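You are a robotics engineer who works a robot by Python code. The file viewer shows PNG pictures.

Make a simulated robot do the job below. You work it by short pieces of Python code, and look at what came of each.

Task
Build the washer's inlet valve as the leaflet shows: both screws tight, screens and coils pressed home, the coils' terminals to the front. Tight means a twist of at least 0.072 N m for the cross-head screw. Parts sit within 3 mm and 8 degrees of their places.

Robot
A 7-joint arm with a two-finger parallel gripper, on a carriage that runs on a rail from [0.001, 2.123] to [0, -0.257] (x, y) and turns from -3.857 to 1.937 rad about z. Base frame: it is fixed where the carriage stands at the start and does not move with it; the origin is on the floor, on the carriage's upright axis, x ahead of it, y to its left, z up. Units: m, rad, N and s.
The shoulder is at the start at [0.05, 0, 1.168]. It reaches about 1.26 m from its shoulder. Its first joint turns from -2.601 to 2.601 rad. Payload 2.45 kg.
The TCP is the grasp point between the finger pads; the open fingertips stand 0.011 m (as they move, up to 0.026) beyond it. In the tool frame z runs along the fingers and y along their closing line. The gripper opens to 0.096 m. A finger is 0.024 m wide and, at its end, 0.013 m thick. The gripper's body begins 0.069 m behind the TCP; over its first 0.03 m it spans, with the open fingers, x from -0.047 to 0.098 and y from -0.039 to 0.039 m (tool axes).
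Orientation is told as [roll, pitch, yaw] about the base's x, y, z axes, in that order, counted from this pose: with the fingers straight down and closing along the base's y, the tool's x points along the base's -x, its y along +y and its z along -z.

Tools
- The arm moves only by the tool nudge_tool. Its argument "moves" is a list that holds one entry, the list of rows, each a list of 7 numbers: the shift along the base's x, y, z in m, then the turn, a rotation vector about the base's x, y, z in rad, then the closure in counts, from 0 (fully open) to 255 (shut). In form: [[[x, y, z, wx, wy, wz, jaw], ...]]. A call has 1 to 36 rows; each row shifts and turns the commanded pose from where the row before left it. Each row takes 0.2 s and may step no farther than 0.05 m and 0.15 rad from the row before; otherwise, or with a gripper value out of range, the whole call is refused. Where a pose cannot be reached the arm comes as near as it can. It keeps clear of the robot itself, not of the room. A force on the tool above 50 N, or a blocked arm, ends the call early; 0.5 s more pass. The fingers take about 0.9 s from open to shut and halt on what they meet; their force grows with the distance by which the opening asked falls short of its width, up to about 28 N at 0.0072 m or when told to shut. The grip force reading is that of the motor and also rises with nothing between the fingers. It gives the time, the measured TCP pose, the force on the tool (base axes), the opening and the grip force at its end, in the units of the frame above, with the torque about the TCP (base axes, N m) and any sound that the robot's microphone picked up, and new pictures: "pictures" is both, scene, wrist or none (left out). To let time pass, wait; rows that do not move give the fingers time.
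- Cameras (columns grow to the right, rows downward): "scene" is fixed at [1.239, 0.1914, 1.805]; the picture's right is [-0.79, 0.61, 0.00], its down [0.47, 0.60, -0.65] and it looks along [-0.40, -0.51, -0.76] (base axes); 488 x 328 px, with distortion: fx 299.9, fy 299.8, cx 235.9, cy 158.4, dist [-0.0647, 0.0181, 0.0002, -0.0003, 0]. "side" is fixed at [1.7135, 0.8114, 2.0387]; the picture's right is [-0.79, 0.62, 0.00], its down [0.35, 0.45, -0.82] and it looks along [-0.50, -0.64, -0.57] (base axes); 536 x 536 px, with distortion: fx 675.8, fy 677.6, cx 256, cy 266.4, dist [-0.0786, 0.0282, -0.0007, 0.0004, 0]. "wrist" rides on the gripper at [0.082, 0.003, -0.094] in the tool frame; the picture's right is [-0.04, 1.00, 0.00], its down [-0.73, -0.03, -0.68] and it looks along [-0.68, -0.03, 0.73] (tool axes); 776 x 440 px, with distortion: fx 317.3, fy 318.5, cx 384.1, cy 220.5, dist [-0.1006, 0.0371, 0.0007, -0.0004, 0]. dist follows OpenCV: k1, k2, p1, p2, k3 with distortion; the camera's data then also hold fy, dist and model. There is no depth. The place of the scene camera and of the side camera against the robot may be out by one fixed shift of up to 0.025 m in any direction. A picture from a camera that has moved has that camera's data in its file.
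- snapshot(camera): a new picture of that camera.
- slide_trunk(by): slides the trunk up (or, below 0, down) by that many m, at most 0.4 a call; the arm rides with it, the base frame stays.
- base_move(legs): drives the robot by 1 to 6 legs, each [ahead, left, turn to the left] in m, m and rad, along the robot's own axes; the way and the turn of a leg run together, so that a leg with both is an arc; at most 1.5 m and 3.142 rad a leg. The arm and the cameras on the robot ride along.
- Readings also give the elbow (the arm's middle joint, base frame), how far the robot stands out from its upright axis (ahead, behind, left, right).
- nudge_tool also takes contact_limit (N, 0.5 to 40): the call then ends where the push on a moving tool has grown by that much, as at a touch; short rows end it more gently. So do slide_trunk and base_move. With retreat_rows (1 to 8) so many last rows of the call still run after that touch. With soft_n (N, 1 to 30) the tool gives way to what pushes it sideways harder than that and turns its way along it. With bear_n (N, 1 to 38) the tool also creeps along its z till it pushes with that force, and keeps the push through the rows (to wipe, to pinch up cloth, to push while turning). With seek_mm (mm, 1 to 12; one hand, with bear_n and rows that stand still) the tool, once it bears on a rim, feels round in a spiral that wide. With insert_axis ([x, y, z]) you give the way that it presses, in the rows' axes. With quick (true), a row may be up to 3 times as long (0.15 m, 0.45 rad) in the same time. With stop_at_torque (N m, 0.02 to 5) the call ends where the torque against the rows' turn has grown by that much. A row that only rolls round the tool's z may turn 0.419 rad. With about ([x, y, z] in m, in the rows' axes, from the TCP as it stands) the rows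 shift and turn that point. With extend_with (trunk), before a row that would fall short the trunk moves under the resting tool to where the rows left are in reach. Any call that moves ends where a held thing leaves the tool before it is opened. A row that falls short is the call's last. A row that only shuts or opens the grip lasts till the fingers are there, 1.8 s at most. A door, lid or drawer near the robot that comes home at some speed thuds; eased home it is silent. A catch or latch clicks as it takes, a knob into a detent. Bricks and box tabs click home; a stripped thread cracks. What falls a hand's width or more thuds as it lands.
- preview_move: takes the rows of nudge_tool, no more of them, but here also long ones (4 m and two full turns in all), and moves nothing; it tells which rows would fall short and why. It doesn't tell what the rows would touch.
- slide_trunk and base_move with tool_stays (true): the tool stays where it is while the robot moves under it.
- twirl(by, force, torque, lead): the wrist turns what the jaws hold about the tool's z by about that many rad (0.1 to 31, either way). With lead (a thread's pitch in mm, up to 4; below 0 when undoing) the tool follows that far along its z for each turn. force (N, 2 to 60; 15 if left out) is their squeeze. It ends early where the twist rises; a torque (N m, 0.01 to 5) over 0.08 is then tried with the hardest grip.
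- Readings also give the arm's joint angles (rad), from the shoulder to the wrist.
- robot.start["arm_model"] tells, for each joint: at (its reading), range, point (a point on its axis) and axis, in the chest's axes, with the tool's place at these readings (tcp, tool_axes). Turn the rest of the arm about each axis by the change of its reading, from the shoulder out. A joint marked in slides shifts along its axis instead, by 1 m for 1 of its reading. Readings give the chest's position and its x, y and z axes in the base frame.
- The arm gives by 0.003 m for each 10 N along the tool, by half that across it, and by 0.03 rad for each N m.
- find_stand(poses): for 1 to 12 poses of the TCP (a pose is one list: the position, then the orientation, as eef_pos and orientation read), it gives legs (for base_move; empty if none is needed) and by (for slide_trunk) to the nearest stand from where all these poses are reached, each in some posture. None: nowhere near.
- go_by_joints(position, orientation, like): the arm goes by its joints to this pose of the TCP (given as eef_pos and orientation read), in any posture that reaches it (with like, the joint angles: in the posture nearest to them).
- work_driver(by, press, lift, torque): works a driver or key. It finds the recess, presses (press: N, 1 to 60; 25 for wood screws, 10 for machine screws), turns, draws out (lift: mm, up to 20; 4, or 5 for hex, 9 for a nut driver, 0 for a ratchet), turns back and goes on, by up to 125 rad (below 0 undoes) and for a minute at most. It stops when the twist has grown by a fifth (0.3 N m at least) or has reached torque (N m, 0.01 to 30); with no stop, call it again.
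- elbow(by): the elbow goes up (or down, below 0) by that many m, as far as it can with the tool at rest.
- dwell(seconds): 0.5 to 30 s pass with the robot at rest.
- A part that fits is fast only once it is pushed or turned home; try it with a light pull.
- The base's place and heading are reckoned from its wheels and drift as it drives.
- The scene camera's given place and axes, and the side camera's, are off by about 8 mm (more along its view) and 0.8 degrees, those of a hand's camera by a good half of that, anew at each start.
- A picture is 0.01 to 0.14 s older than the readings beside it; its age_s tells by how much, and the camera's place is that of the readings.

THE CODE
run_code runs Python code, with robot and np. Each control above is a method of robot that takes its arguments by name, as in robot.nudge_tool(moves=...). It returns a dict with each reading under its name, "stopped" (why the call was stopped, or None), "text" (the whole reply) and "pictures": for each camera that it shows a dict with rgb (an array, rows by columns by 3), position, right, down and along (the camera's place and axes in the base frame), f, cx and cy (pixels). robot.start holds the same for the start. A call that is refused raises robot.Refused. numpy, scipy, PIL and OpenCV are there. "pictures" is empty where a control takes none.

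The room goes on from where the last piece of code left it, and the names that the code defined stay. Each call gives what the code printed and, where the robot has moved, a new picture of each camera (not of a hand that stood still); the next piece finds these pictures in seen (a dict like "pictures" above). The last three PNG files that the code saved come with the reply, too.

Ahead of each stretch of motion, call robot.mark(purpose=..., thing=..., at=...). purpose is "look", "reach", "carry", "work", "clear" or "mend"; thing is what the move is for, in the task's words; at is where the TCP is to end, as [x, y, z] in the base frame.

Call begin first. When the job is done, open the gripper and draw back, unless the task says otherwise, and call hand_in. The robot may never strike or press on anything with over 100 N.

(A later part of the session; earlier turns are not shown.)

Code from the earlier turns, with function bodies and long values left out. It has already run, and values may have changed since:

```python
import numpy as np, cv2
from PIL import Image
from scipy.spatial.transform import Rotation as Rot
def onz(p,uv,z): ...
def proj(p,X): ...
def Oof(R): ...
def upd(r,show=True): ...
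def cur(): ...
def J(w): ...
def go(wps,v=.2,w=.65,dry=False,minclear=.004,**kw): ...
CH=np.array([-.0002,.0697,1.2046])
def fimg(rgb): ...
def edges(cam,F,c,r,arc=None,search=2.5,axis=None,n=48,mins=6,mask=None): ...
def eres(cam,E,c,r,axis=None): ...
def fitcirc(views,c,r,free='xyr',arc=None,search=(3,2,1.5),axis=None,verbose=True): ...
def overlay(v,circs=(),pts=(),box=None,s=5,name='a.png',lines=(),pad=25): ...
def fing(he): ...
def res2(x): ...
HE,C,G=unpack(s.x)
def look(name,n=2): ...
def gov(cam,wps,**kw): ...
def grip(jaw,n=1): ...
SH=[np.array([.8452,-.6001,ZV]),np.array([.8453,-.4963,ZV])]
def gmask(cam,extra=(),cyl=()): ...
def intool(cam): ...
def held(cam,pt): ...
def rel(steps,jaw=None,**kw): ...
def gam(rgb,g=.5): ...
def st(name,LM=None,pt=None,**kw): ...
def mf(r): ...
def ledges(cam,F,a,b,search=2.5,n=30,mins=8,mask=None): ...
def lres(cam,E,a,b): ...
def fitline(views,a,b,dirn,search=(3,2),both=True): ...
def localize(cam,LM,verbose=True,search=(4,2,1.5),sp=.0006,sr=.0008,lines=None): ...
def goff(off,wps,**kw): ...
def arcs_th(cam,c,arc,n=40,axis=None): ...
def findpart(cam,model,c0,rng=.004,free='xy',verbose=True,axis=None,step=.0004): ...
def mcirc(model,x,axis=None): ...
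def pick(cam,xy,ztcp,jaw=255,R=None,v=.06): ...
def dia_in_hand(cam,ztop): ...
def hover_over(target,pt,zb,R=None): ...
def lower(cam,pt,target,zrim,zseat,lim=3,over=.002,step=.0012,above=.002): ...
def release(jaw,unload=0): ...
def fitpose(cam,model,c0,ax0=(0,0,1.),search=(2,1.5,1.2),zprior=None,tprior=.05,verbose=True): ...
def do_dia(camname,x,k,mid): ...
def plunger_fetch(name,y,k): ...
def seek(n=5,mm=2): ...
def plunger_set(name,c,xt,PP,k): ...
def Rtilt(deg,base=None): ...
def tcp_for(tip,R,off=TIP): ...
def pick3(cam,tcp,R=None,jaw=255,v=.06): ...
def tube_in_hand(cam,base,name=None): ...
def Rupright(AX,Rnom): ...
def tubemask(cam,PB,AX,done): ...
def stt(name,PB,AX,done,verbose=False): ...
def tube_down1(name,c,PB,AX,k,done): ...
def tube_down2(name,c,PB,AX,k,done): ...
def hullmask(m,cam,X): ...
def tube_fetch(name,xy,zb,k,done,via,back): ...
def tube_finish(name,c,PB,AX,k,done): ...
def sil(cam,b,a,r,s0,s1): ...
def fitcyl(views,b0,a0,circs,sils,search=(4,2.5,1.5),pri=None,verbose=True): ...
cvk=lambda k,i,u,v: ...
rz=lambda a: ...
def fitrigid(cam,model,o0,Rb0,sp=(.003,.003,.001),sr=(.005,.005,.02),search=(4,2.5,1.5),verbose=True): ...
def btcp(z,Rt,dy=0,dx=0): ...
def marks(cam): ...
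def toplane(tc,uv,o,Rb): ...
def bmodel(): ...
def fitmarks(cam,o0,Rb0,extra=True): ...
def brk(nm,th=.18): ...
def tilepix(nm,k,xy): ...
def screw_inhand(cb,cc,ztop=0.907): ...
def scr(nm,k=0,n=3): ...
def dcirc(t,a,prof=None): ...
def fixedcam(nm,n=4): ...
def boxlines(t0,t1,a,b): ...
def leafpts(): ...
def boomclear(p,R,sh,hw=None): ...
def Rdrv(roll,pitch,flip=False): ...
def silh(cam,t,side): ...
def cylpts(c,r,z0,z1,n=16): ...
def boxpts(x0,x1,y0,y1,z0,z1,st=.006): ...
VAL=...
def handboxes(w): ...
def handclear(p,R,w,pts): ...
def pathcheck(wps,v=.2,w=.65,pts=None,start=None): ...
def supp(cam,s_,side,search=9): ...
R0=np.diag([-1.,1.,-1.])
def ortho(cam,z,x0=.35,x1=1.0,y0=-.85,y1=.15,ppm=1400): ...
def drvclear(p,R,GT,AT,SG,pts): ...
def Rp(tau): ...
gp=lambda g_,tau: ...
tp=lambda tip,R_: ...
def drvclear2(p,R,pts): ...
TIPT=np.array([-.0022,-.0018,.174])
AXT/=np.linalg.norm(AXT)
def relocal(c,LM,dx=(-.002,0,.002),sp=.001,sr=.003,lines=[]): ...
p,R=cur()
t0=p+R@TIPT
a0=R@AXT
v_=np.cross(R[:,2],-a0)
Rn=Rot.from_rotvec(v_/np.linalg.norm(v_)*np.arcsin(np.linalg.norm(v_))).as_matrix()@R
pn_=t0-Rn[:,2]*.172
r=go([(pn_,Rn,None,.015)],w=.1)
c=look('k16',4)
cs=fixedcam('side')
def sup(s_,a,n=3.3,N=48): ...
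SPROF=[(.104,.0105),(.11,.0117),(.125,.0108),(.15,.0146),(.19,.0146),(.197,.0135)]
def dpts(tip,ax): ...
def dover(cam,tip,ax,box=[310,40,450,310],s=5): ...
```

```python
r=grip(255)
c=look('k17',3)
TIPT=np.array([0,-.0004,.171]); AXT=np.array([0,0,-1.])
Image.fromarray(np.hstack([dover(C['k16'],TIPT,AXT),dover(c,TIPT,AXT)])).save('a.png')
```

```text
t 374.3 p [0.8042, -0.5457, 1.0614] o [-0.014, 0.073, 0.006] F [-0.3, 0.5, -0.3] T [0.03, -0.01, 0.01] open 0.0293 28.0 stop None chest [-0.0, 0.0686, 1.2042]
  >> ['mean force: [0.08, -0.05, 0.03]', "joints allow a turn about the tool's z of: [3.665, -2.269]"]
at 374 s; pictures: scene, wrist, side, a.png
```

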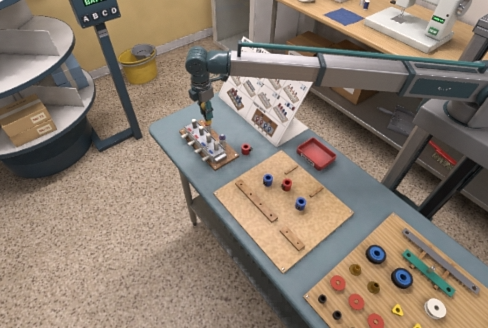

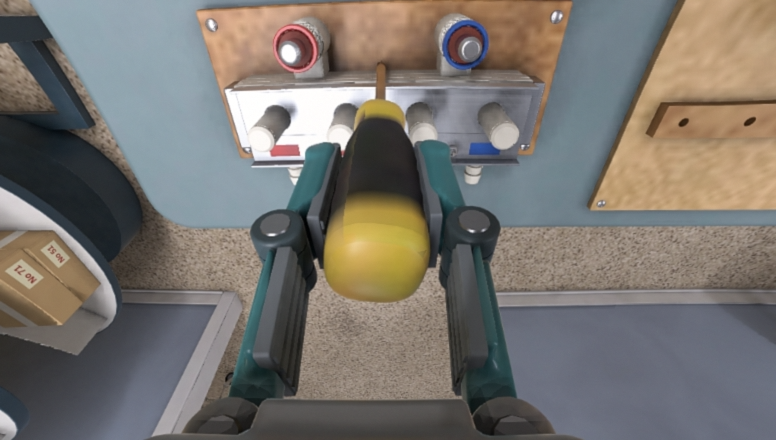

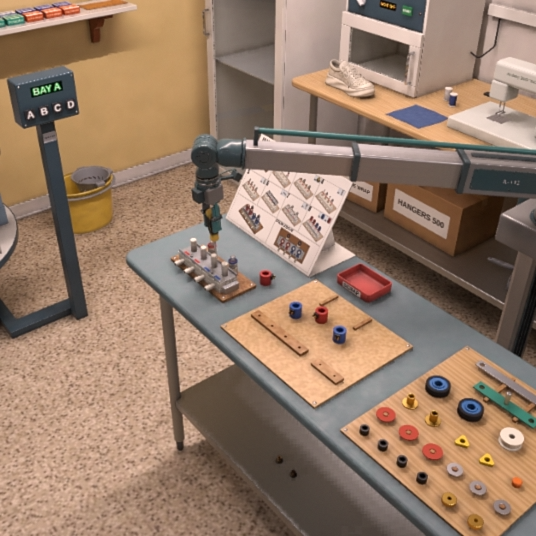

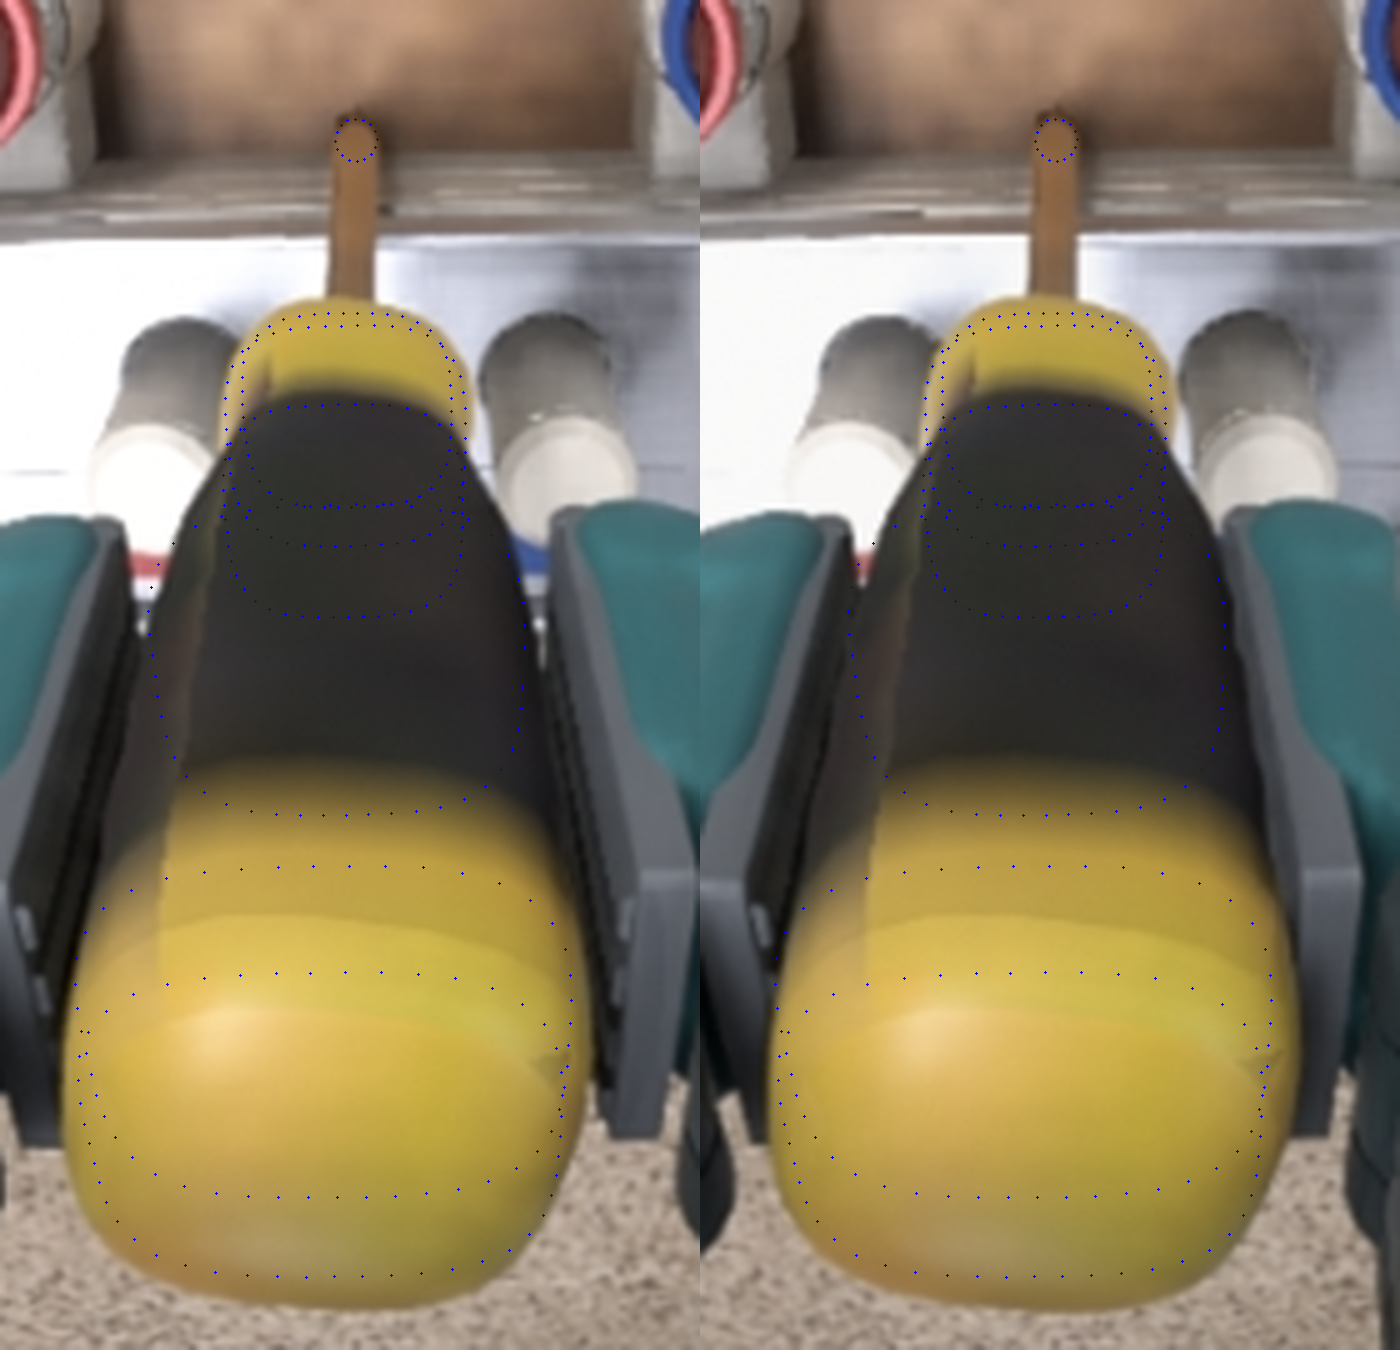

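```python
TIPT=np.array([0.0003,-.0005,.1714])
p,R=cur(); t0=p+R@TIPT
robot.mark(purpose='carry',thing='screwdriver',at=tp([0.845,-0.600,0.941],R0).round(4).tolist())
wps=[(tp(t0+[-.003,0,.008],R),R,None,.04),(tp([0.787,-0.548,0.955],R),R,None,.12),(tp([0.80,-0.548,0.958],R0),R0,None,.12),(tp([0.846,-0.548,0.952],R0),R0,None,.12)]
Pp,Rr,Jj=pathcheck(wps); print([int(1000*drvclear2(p_,R_,VAL)) for p_,R_ in zip(Pp,Rr)])
r=go(wps)
r=upd(robot.base_move(legs=[[0,-0.052,0]])); print(r['text'])
print(CH)
```

```text
8 rows boom (0.0776, 1.0159, 0.9846) hand [ 70  72  82 101 123 136 136 134 133]
[0, 0, 1, 3, 9, 19, 13, 16, 15]
t 376.4 p [0.8446, -0.548, 1.1243] o [-0.001, -0.005, -0.009] F [0.0, 0.4, -1.0] T [0.0, 0.02, 0.01] open 0.0293 27.9 stop None chest [0.0001, 0.0685, 1.2042]
  >> ["joints allow a turn about the tool's z of: [3.665, -2.269]"]
t 377.6 p [0.8466, -0.6007, 1.124] o [-0.001, -0.005, -0.009] F [0.1, 0.0, -0.3] T [0.02, -0.03, 0.01] open 0.0293 28.0 stop None chest [-0.0011, 0.0161, 1.2059]
time_s: 377.6
eef_pos: [0.8466, -0.6007, 1.124]
orientation: [-0.001, -0.005, -0.009]
force: [0.1, 0.0, -0.3]
wrist_torque: [0.02, -0.03, 0.01]
opening: 0.0293
finger_force: 28.0
joint angles: [0.66, 1.705, 0.278, 0.278, 0.002, -1.703, -0.653]
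elbow: [0.7691, -0.5391, 1.3284]
trunk travel left (down, up): [-0.71, 0.0]
robot x, y, heading: [0.0002, 0.0171, -0.0]
stands out: [0.897, 0.218, 2.317, 0.669]
chest position: [-0.0011, 0.0161, 1.2059]
chest axes: [[1.0, 0.0, -0.0001], [0.0, 1.0, 0.0003], [0.0001, -0.0003, 1.0]]
[-2.0000e-04  6.9700e-02  1.2046e+00]
at 378 s; pictures: scene, wrist, side
```

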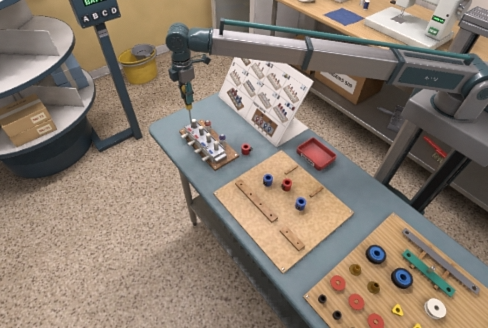

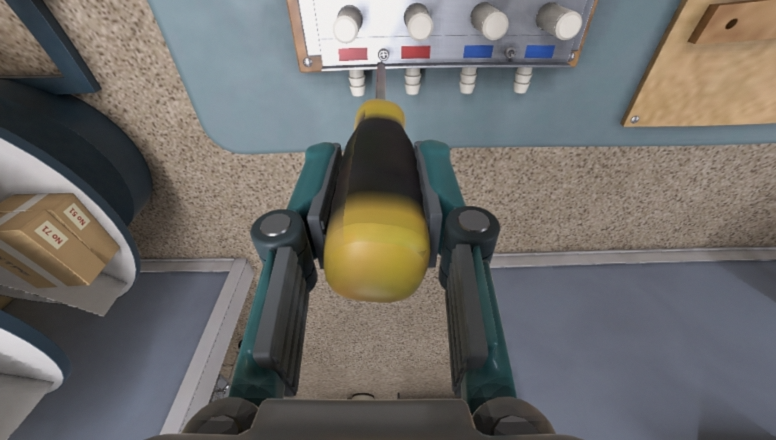

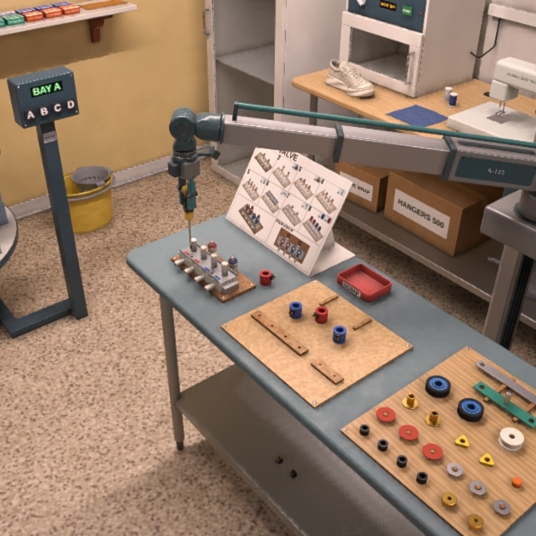

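```python
CH=np.array([-.0002,.0175,1.2046])
def headoff(nm,k,zh=.934,guess=None,n=6):
    c=look(nm,n); uv0=proj(c,np.r_[SH[k][:2],zh][None])[0]
    box=[int(uv0[0])-18,int(uv0[1])-16,int(uv0[0])+18,int(uv0[1])+30]
    return c,box
c,box=headoff('w1',0)
a=overlay(c,[(np.r_[SH[0][:2],.934],.0045),(held(c,TIPT+AXT*.013),.003)],box=box,s=20,name=None)
Image.fromarray(np.hstack([a,overlay(c,[],box=box,s=20,name=None)])).save('a.png'); print(box,c['tcp'],held(c,TIPT))
```

```text
[363, 36, 399, 82] [ 0.84672335 -0.60005555  1.12434902] [ 0.84708614 -0.60067284  0.95294953]
at 378 s; pictures: a.png
```

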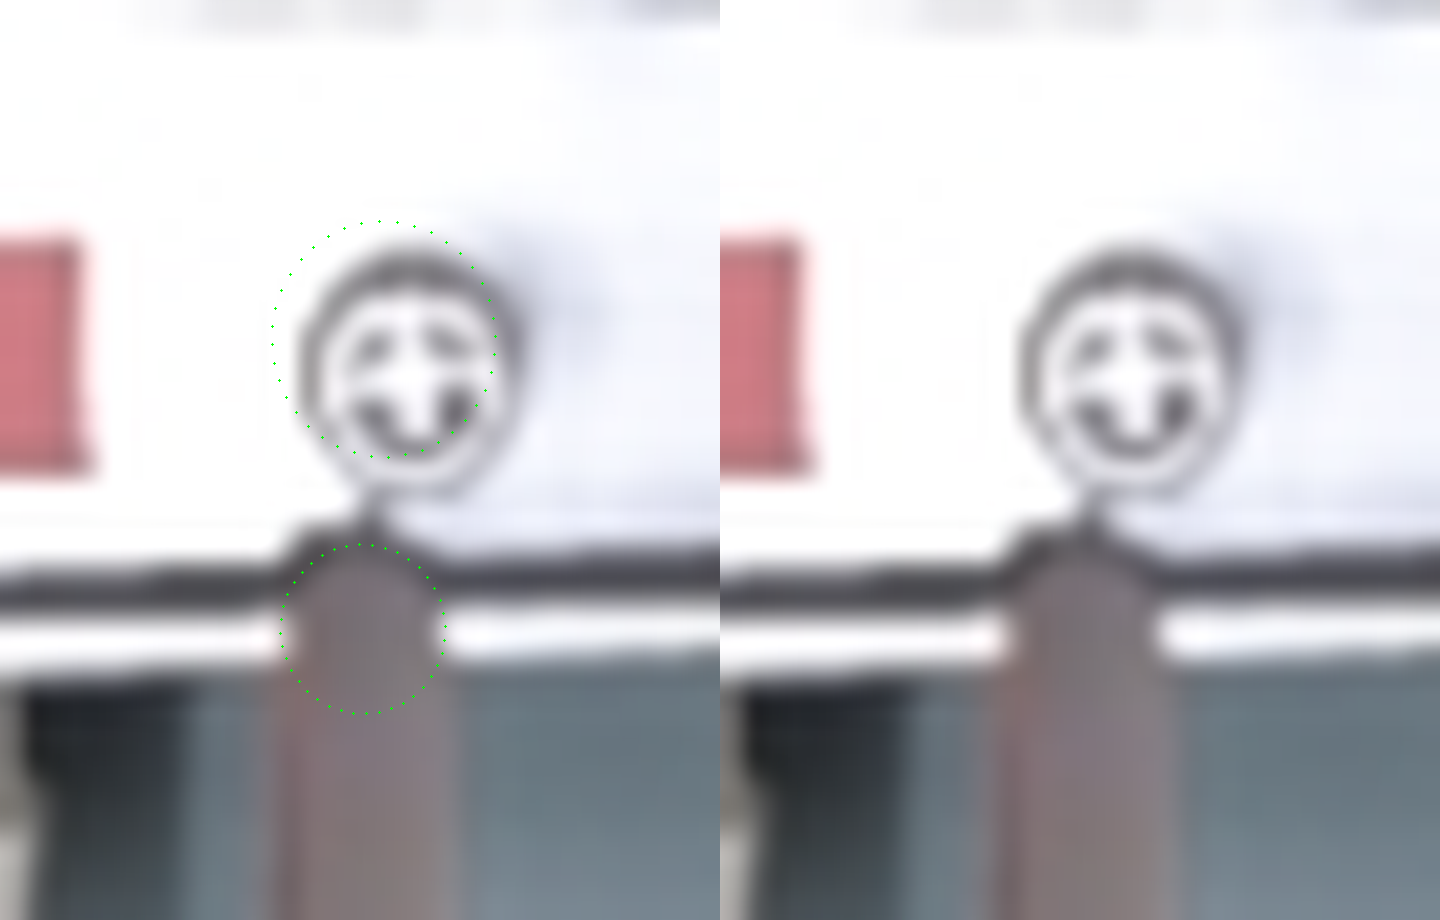

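```python
c=C['w1']; hd=onz(c,np.array([383.15,54.75]),.934); tip=held(c,TIPT); print(hd.round(4),tip.round(4))
p,R=cur(); tgt=hd+[0,0,.0055]
r=gov(c,[(tp(tgt,R0),R0,None,.03)],w=.05)
c,box=headoff('w2',0)
a=overlay(c,[(hd,.0045),(held(c,TIPT+AXT*.013),.003)],box=box,s=20,name=None)
Image.fromarray(np.hstack([a,overlay(c,[],box=box,s=20,name=None)])).save('a.png'); print(box,c['tcp'],held(c,TIPT),Oof(c['R']))
```

```text
[ 0.8469 -0.599   0.934 ] [ 0.8471 -0.6007  0.9529]
t 378.7 p [0.847, -0.5995, 1.1125] o [0.0, -0.004, 0.002] F [0.1, -0.5, -1.4] T [-0.01, -0.01, 0.01] open 0.0293 27.6 stop None chest [-0.0011, 0.0161, 1.2059]
  >> ["joints allow a turn about the tool's z of: [3.665, -2.269]"]
[361, 40, 397, 86] [ 0.84716711 -0.59880098  1.11244469] [ 0.84738647 -0.59928563  0.94104453] [ 8.67452593e-05 -3.02387963e-03  2.19522315e-03]
at 379 s; pictures: scene, wrist, side, a.png
```

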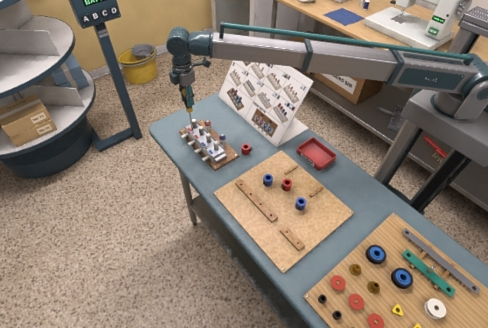

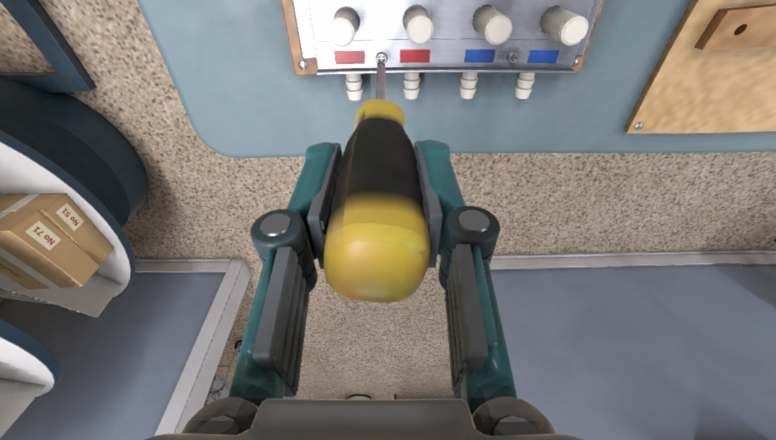

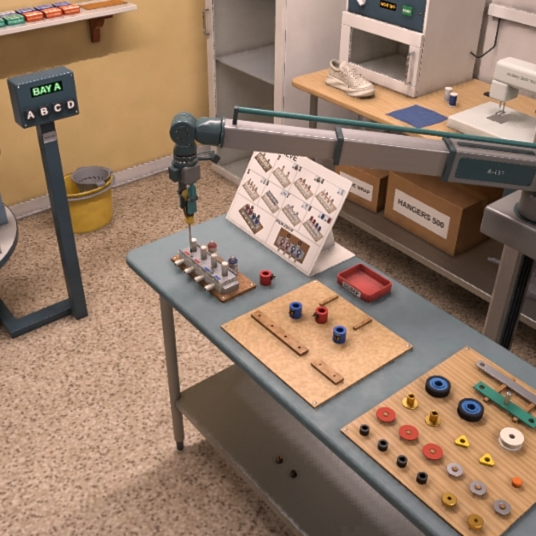

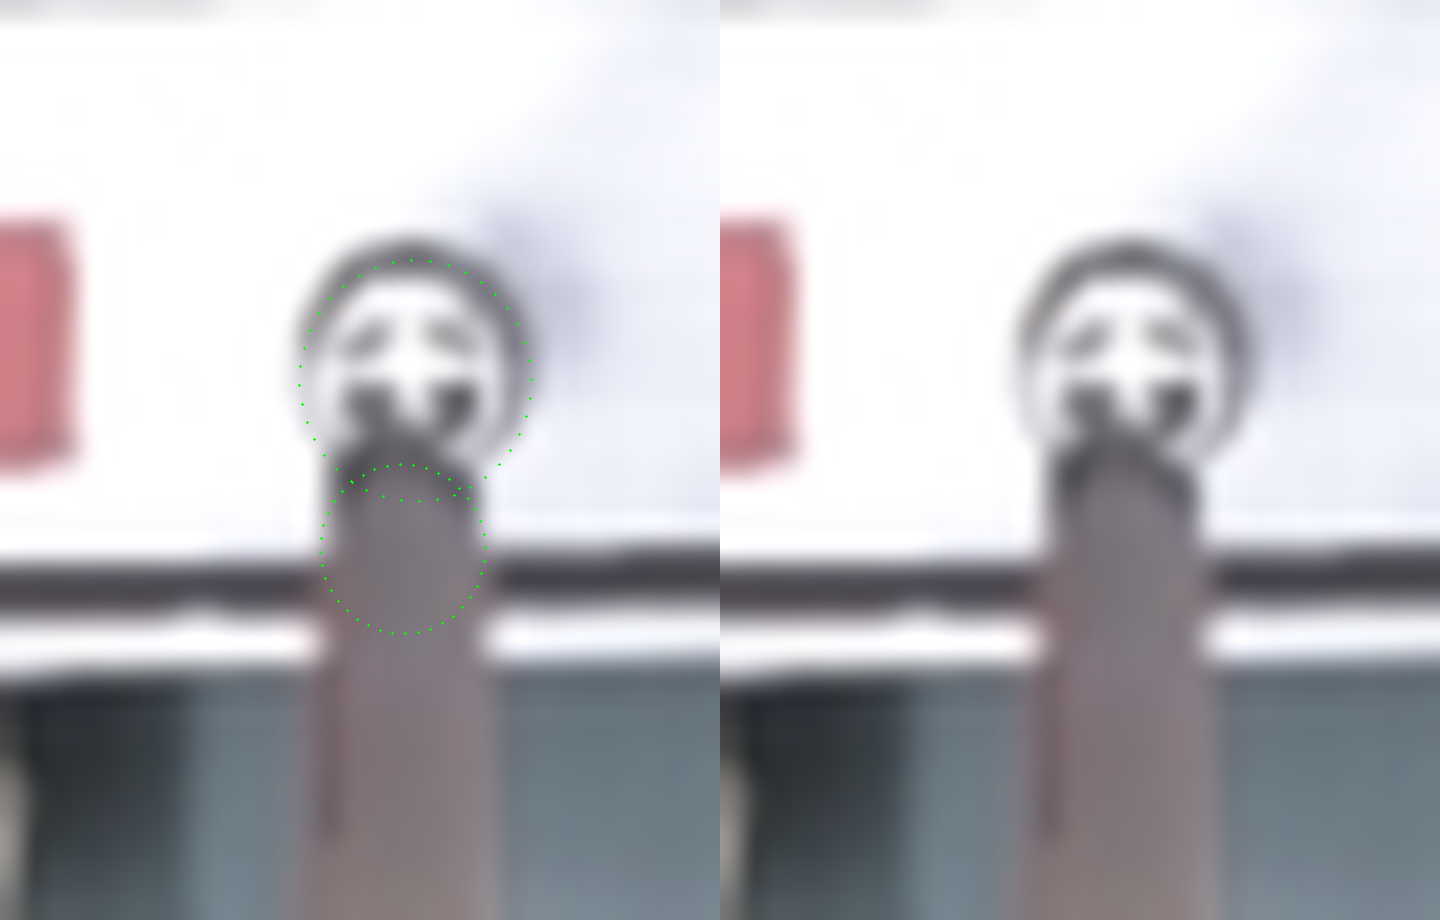

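```python
robot.mark(purpose='work',thing='far screw',at=[0.847,-0.5995,1.099])
r=robot.work_driver(by=60,press=10,torque=0.11); upd(r); print(r['text'])
c,box=headoff('w3',0)
Image.fromarray(cv2.resize(c['rgb'][0:320,280:480],None,fx=4,fy=4,interpolation=cv2.INTER_LANCZOS4)).save('a.png')
```

```text
Traceback (most recent call last):
  File "code171", line 3, in <module>
    r=robot.work_driver(by=60,press=10,torque=0.11); upd(r); print(r['text'])
Refused: null is not a number from 0 to 20
at 379 s; pictures: none, as the robot has not moved
```

```python
r=robot.work_driver(by=60,press=10,lift=4,torque=0.11); upd(r); print(r['text'])
c,box=headoff('w3',0)
Image.fromarray(cv2.resize(c['rgb'][0:320,280:480],None,fx=4,fy=4,interpolation=cv2.INTER_LANCZOS4)).save('a.png')
```

```text
t 434.3 p [0.8455, -0.6006, 1.1038] o [0.001, -0.006, -2.87] F [0.3, 0.1, -0.2] T [-0.03, 0.02, -0.02] open 0.0293 27.8 stop None chest [-0.0012, 0.016, 1.2059]
  >> ['turned: 12.846']
time_s: 434.3
eef_pos: [0.8455, -0.6006, 1.1038]
orientation: [0.001, -0.006, -2.87]
force: [0.3, 0.1, -0.2]
wrist_torque: [-0.03, 0.02, -0.02]
opening: 0.0293
finger_force: 27.8
joint angles: [0.66, 1.686, 0.276, 0.276, -0.003, -1.688, 2.211]
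elbow: [0.7658, -0.539, 1.3113]
trunk travel left (down, up): [-0.71, 0.0]
robot x, y, heading: [0.0002, 0.0168, -0.0]
stands out: [0.952, 0.219, 2.317, 0.668]
chest position: [-0.0012, 0.016, 1.2059]
chest axes: [[1.0, 0.0001, 0.0], [-0.0001, 1.0, 0.0001], [0.0, -0.0001, 1.0]]
turned: 12.846
at 434 s; pictures: scene, wrist, side, a.png
```

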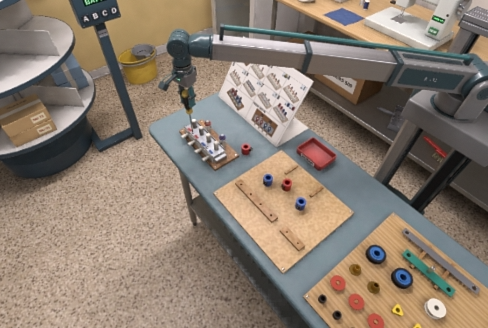

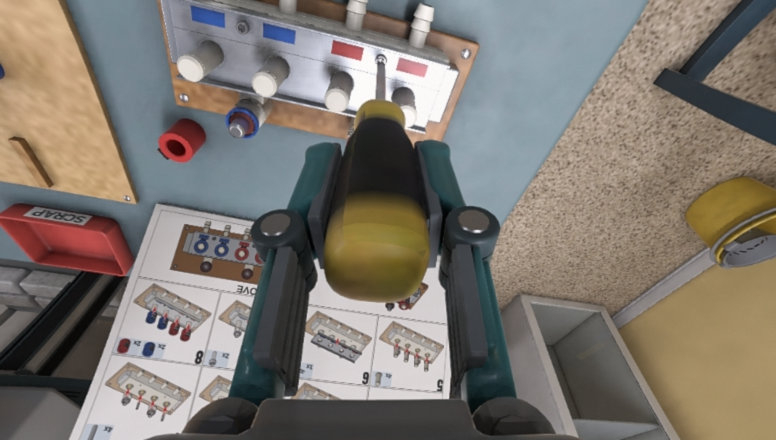

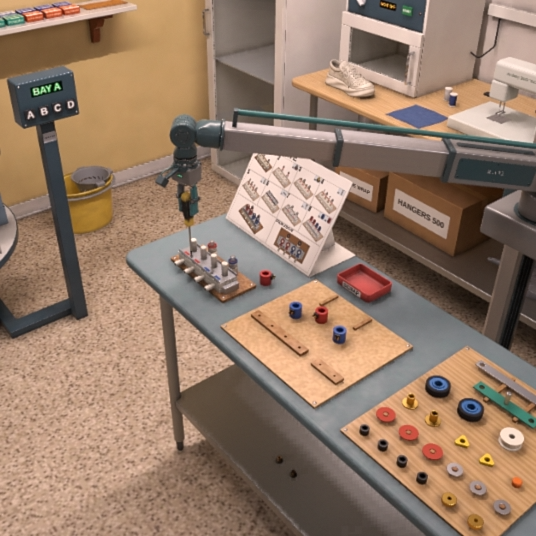

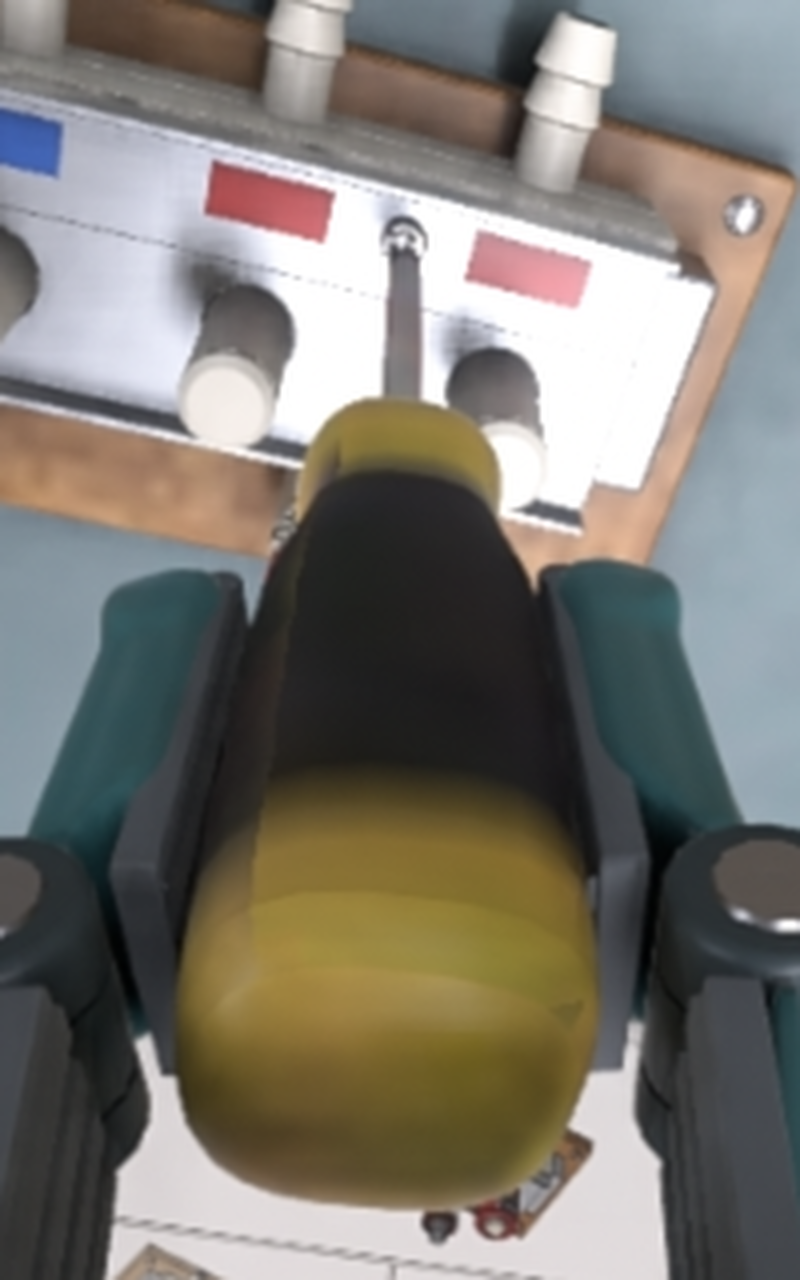

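```python
c=C['w3']; box=[363,40,399,86]; tip=held(c,TIPT); print(tip)
a=overlay(c,[(np.r_[tip[:2],.931],.0045),(held(c,TIPT+AXT*.013),.003)],box=box,s=20,name=None)
Image.fromarray(np.hstack([a,overlay(c,[],box=box,s=20,name=None)])).save('a.png')
print({k:v for k,v in r.items() if k not in('text','pictures')})
```

```text
[ 0.84450769 -0.60009398  0.93275818]
{'stopped': None, 'time_s': 434.3, 'eef_pos': [0.8455, -0.6006, 1.1038], 'orientation': [0.001, -0.006, -2.87], 'force': [0.3, 0.1, -0.2], 'wrist_torque': [-0.03, 0.02, -0.02], 'opening': 0.0293, 'finger_force': 27.8, 'joint angles': [0.66, 1.686, 0.276, 0.276, -0.003, -1.688, 2.211], 'elbow': [0.7658, -0.539, 1.3113], 'trunk travel left (down, up)': [-0.71, 0.0], 'robot x, y, heading': [0.0002, 0.0168, -0.0], 'stands out': [0.952, 0.219, 2.317, 0.668], 'chest position': [-0.0012, 0.016, 1.2059], 'chest axes': [[1.0, 0.0001, 0.0], [-0.0001, 1.0, 0.0001], [0.0, -0.0001, 1.0]], 'turned': 12.846}
at 434 s; pictures: a.png
```

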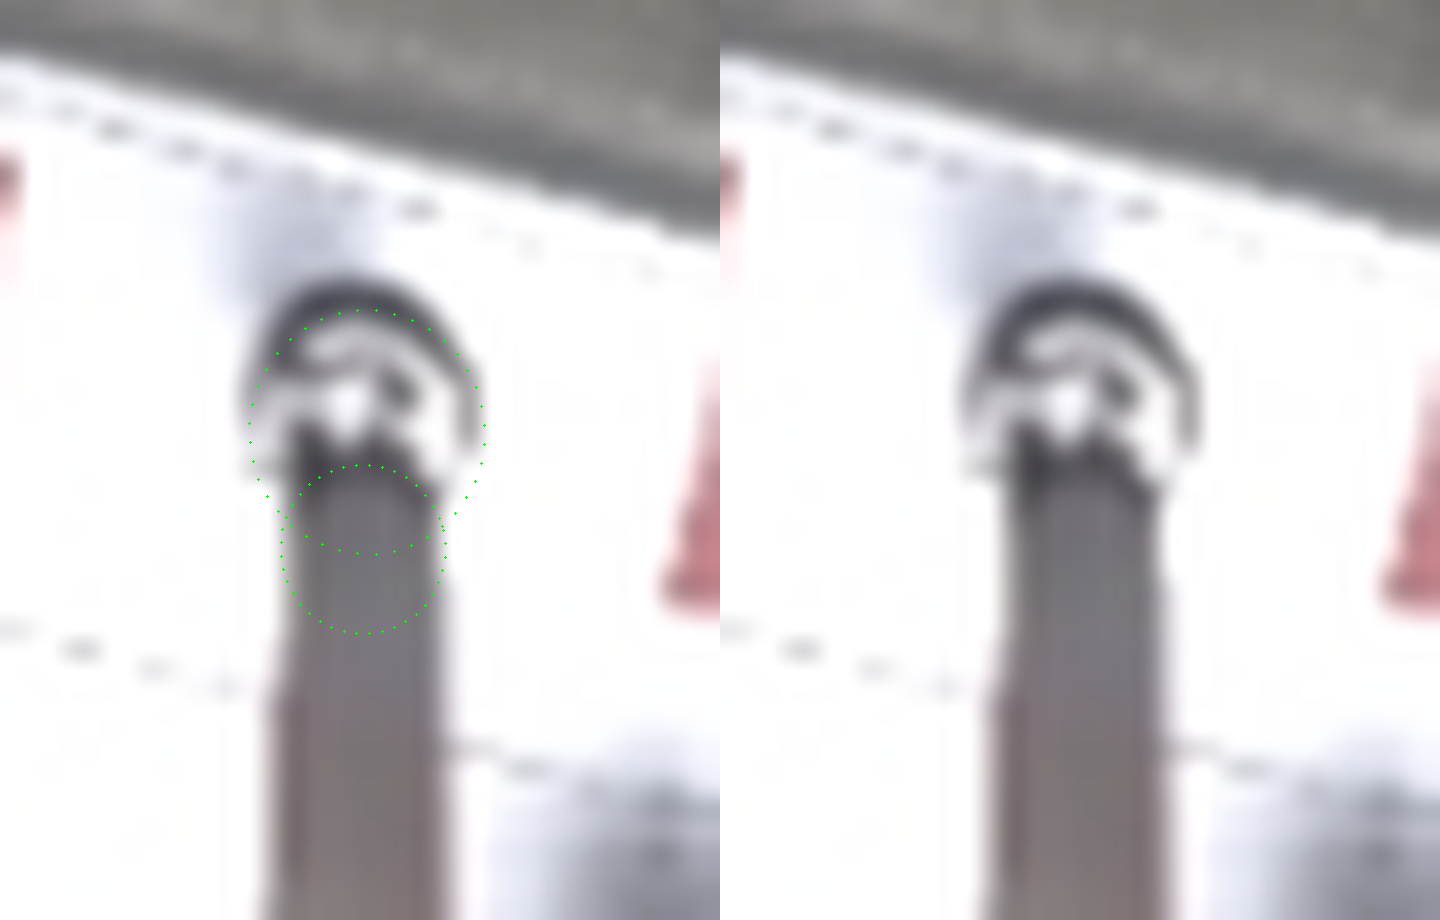

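```python
r=robot.work_driver(by=60,press=10,lift=4,torque=0.11); upd(r); print(r['text'])
c,box=headoff('w4',0); box=[363,40,399,86]; tip=held(c,TIPT); print(tip)
a=overlay(c,[(np.r_[tip[:2],.930],.0045),(held(c,TIPT+AXT*.013),.003)],box=box,s=20,name=None)
Image.fromarray(np.hstack([a,overlay(c,[],box=box,s=20,name=None)])).save('a.png')
```

```text
t 478.0 p [0.8441, -0.6009, 1.098] o [0.006, -0.007, -0.103] F [-0.2, -0.7, 3.0] T [0.04, -0.01, -0.17] open 0.0293 27.9 stop the twist has grown chest [-0.0014, 0.0162, 1.2057]
  >> ['turned: 13.125', 'stopped: the twist has grown']
time_s: 478.0
eef_pos: [0.8441, -0.6009, 1.098]
orientation: [0.006, -0.007, -0.103]
force: [-0.2, -0.7, 3.0]
wrist_torque: [0.04, -0.01, -0.17]
opening: 0.0293
finger_force: 27.9
joint angles: [0.661, 1.679, 0.276, 0.276, 0.009, -1.676, -0.557]
elbow: [0.7655, -0.5402, 1.3038]
trunk travel left (down, up): [-0.71, 0.0]
robot x, y, heading: [0.0002, 0.0168, -0.0]
stands out: [0.896, 0.219, 2.317, 0.669]
chest position: [-0.0014, 0.0162, 1.2057]
chest axes: [[1.0, 0.0001, 0.0002], [-0.0001, 1.0, -0.0001], [-0.0002, 0.0001, 1.0]]
turned: 13.125
stopped: the twist has grown
[ 0.84636726 -0.59994542  0.92647499]
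at 478 s; pictures: scene, wrist, side, a.png
```

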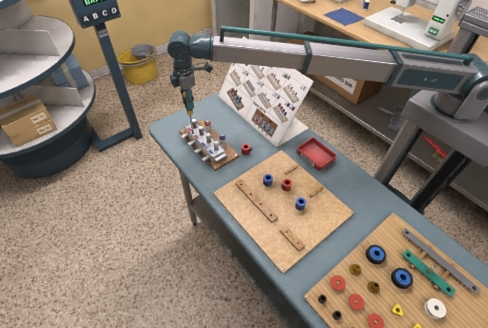

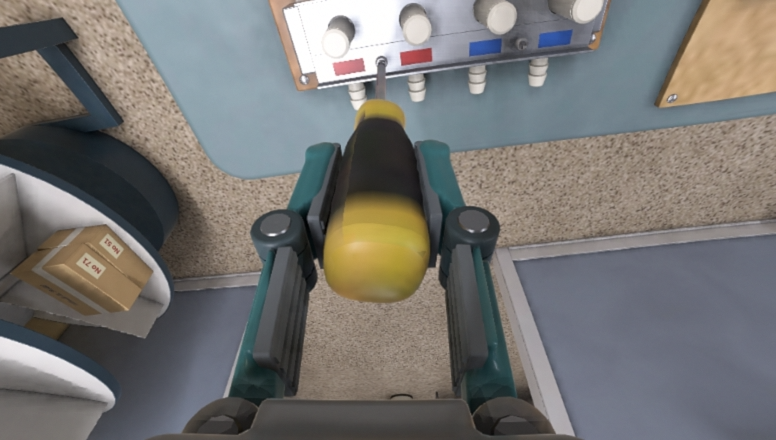

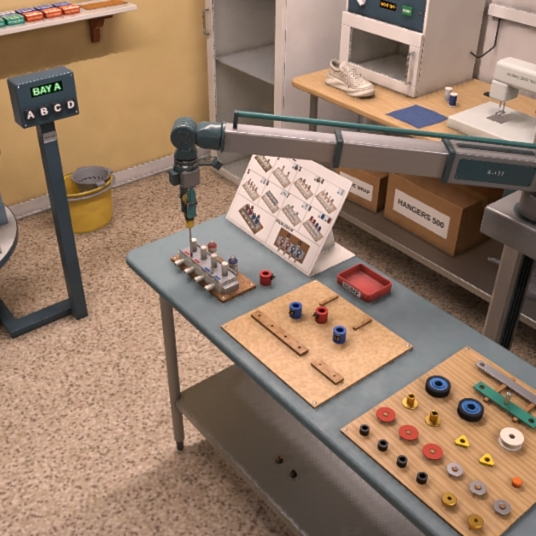

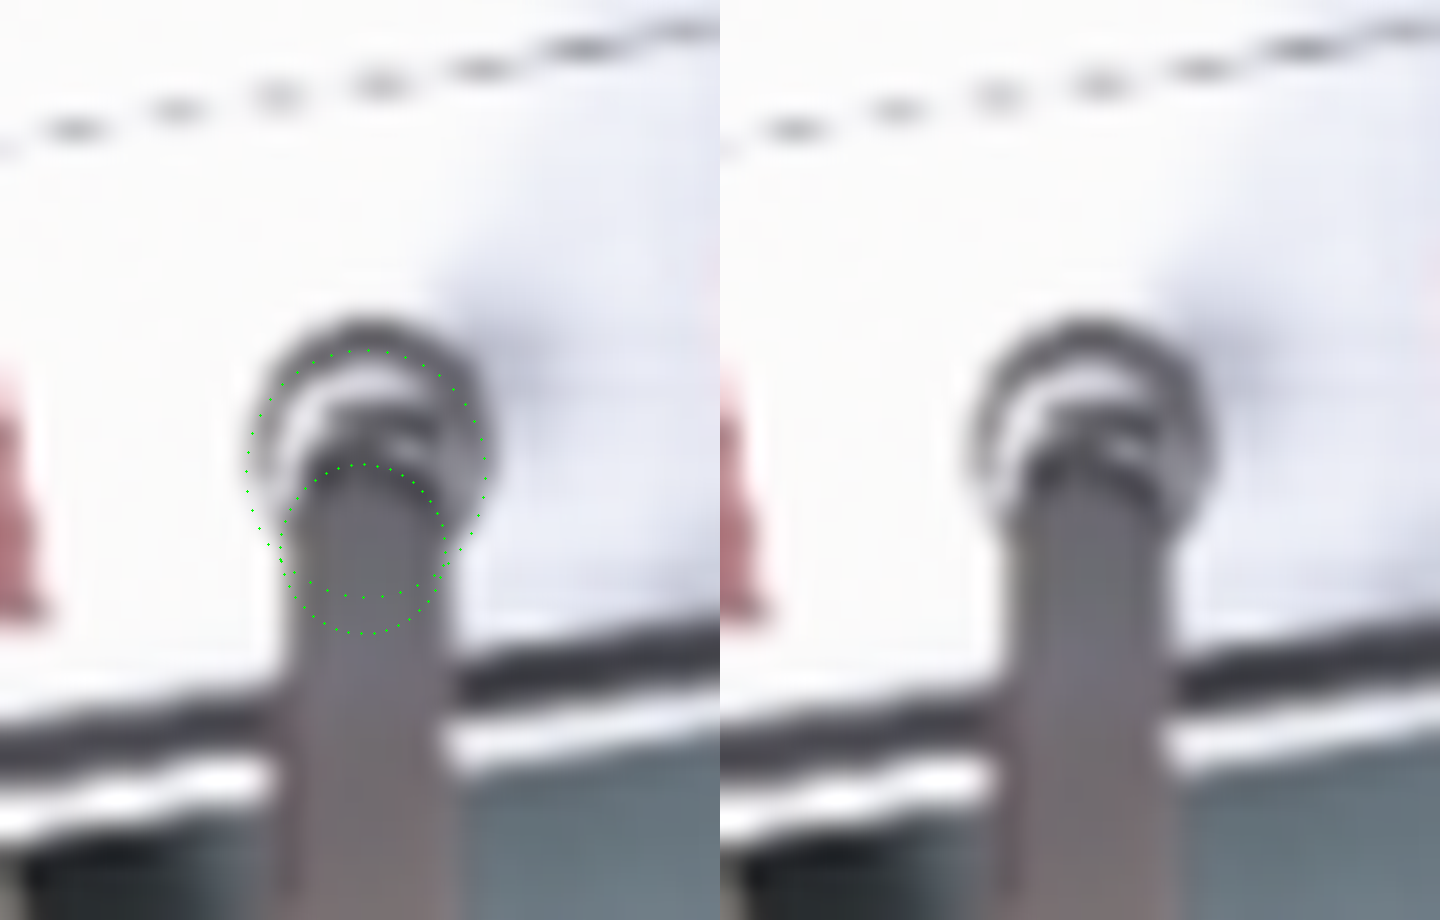

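```python
for i in range(3):
    r=robot.dwell(seconds=0.5); upd(r); print([l for l in r['text'].split('\n') if 'mean' in l or 'heard' in l])
```

```text
t 478.5 p [0.8442, -0.6009, 1.098] o [0.006, -0.007, -0.096] F [-0.5, 0.3, 2.0] T [0.1, 0.1, -0.1] open 0.0293 28.1 stop None chest [-0.0014, 0.0163, 1.2059]
  >> ['mean force: [-0.34, 0.1, 2.47]']
['mean force: [-0.34, 0.1, 2.47]']
t 479.1 p [0.8442, -0.6009, 1.098] o [0.006, -0.007, -0.094] F [-1.6, -0.6, 2.3] T [0.11, 0.04, -0.08] open 0.0293 28.1 stop None chest [-0.0014, 0.0163, 1.2059]
  >> ['mean force: [-0.45, 0.59, 2.56]']
['mean force: [-0.45, 0.59, 2.56]']
t 479.6 p [0.8442, -0.6009, 1.098] o [0.006, -0.007, -0.094] F [-0.2, 1.1, 2.3] T [0.05, 0.12, -0.02] open 0.0293 27.0 stop None chest [-0.0014, 0.0163, 1.2059]
  >> ['mean force: [-0.72, 0.58, 2.18]']
['mean force: [-0.72, 0.58, 2.18]']
at 480 s; pictures: scene, wrist, side
```

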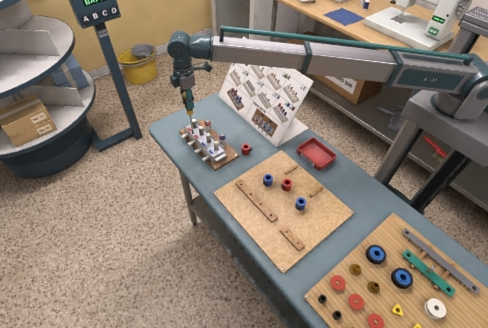

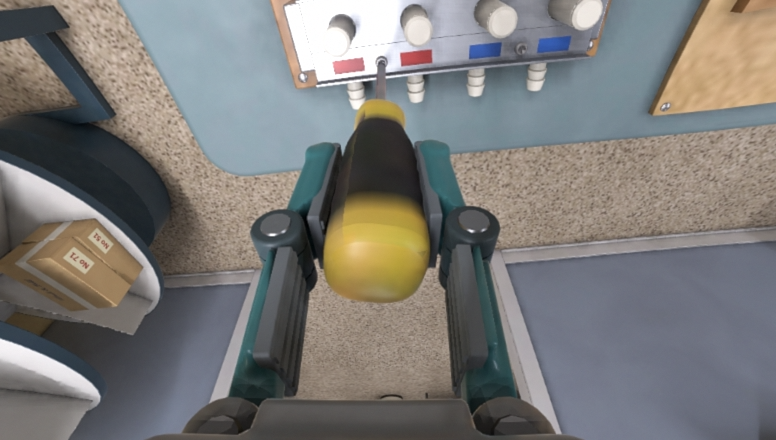

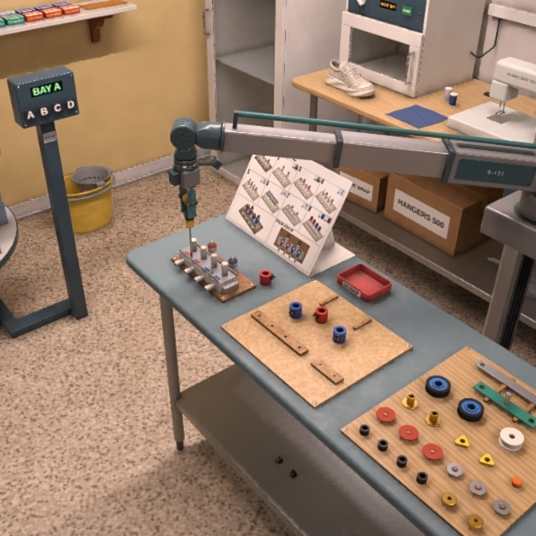

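```python
import inspect
from PIL import Image
c=look('k0',4)
im=c['rgb']
Image.fromarray(im).save('k0.png')
Image.fromarray(cv2.resize(im[20:180,320:460],None,fx=6,fy=6,interpolation=cv2.INTER_CUBIC)).save('k0z.png')
s_=robot.snapshot(camera='side')['pictures']['side']['rgb']; Image.fromarray(cv2.resize(s_,None,fx=2,fy=2,interpolation=cv2.INTER_CUBIC)).save('side.png')
```

```text
at 480 s; pictures: k0.png, k0z.png, side.png
```

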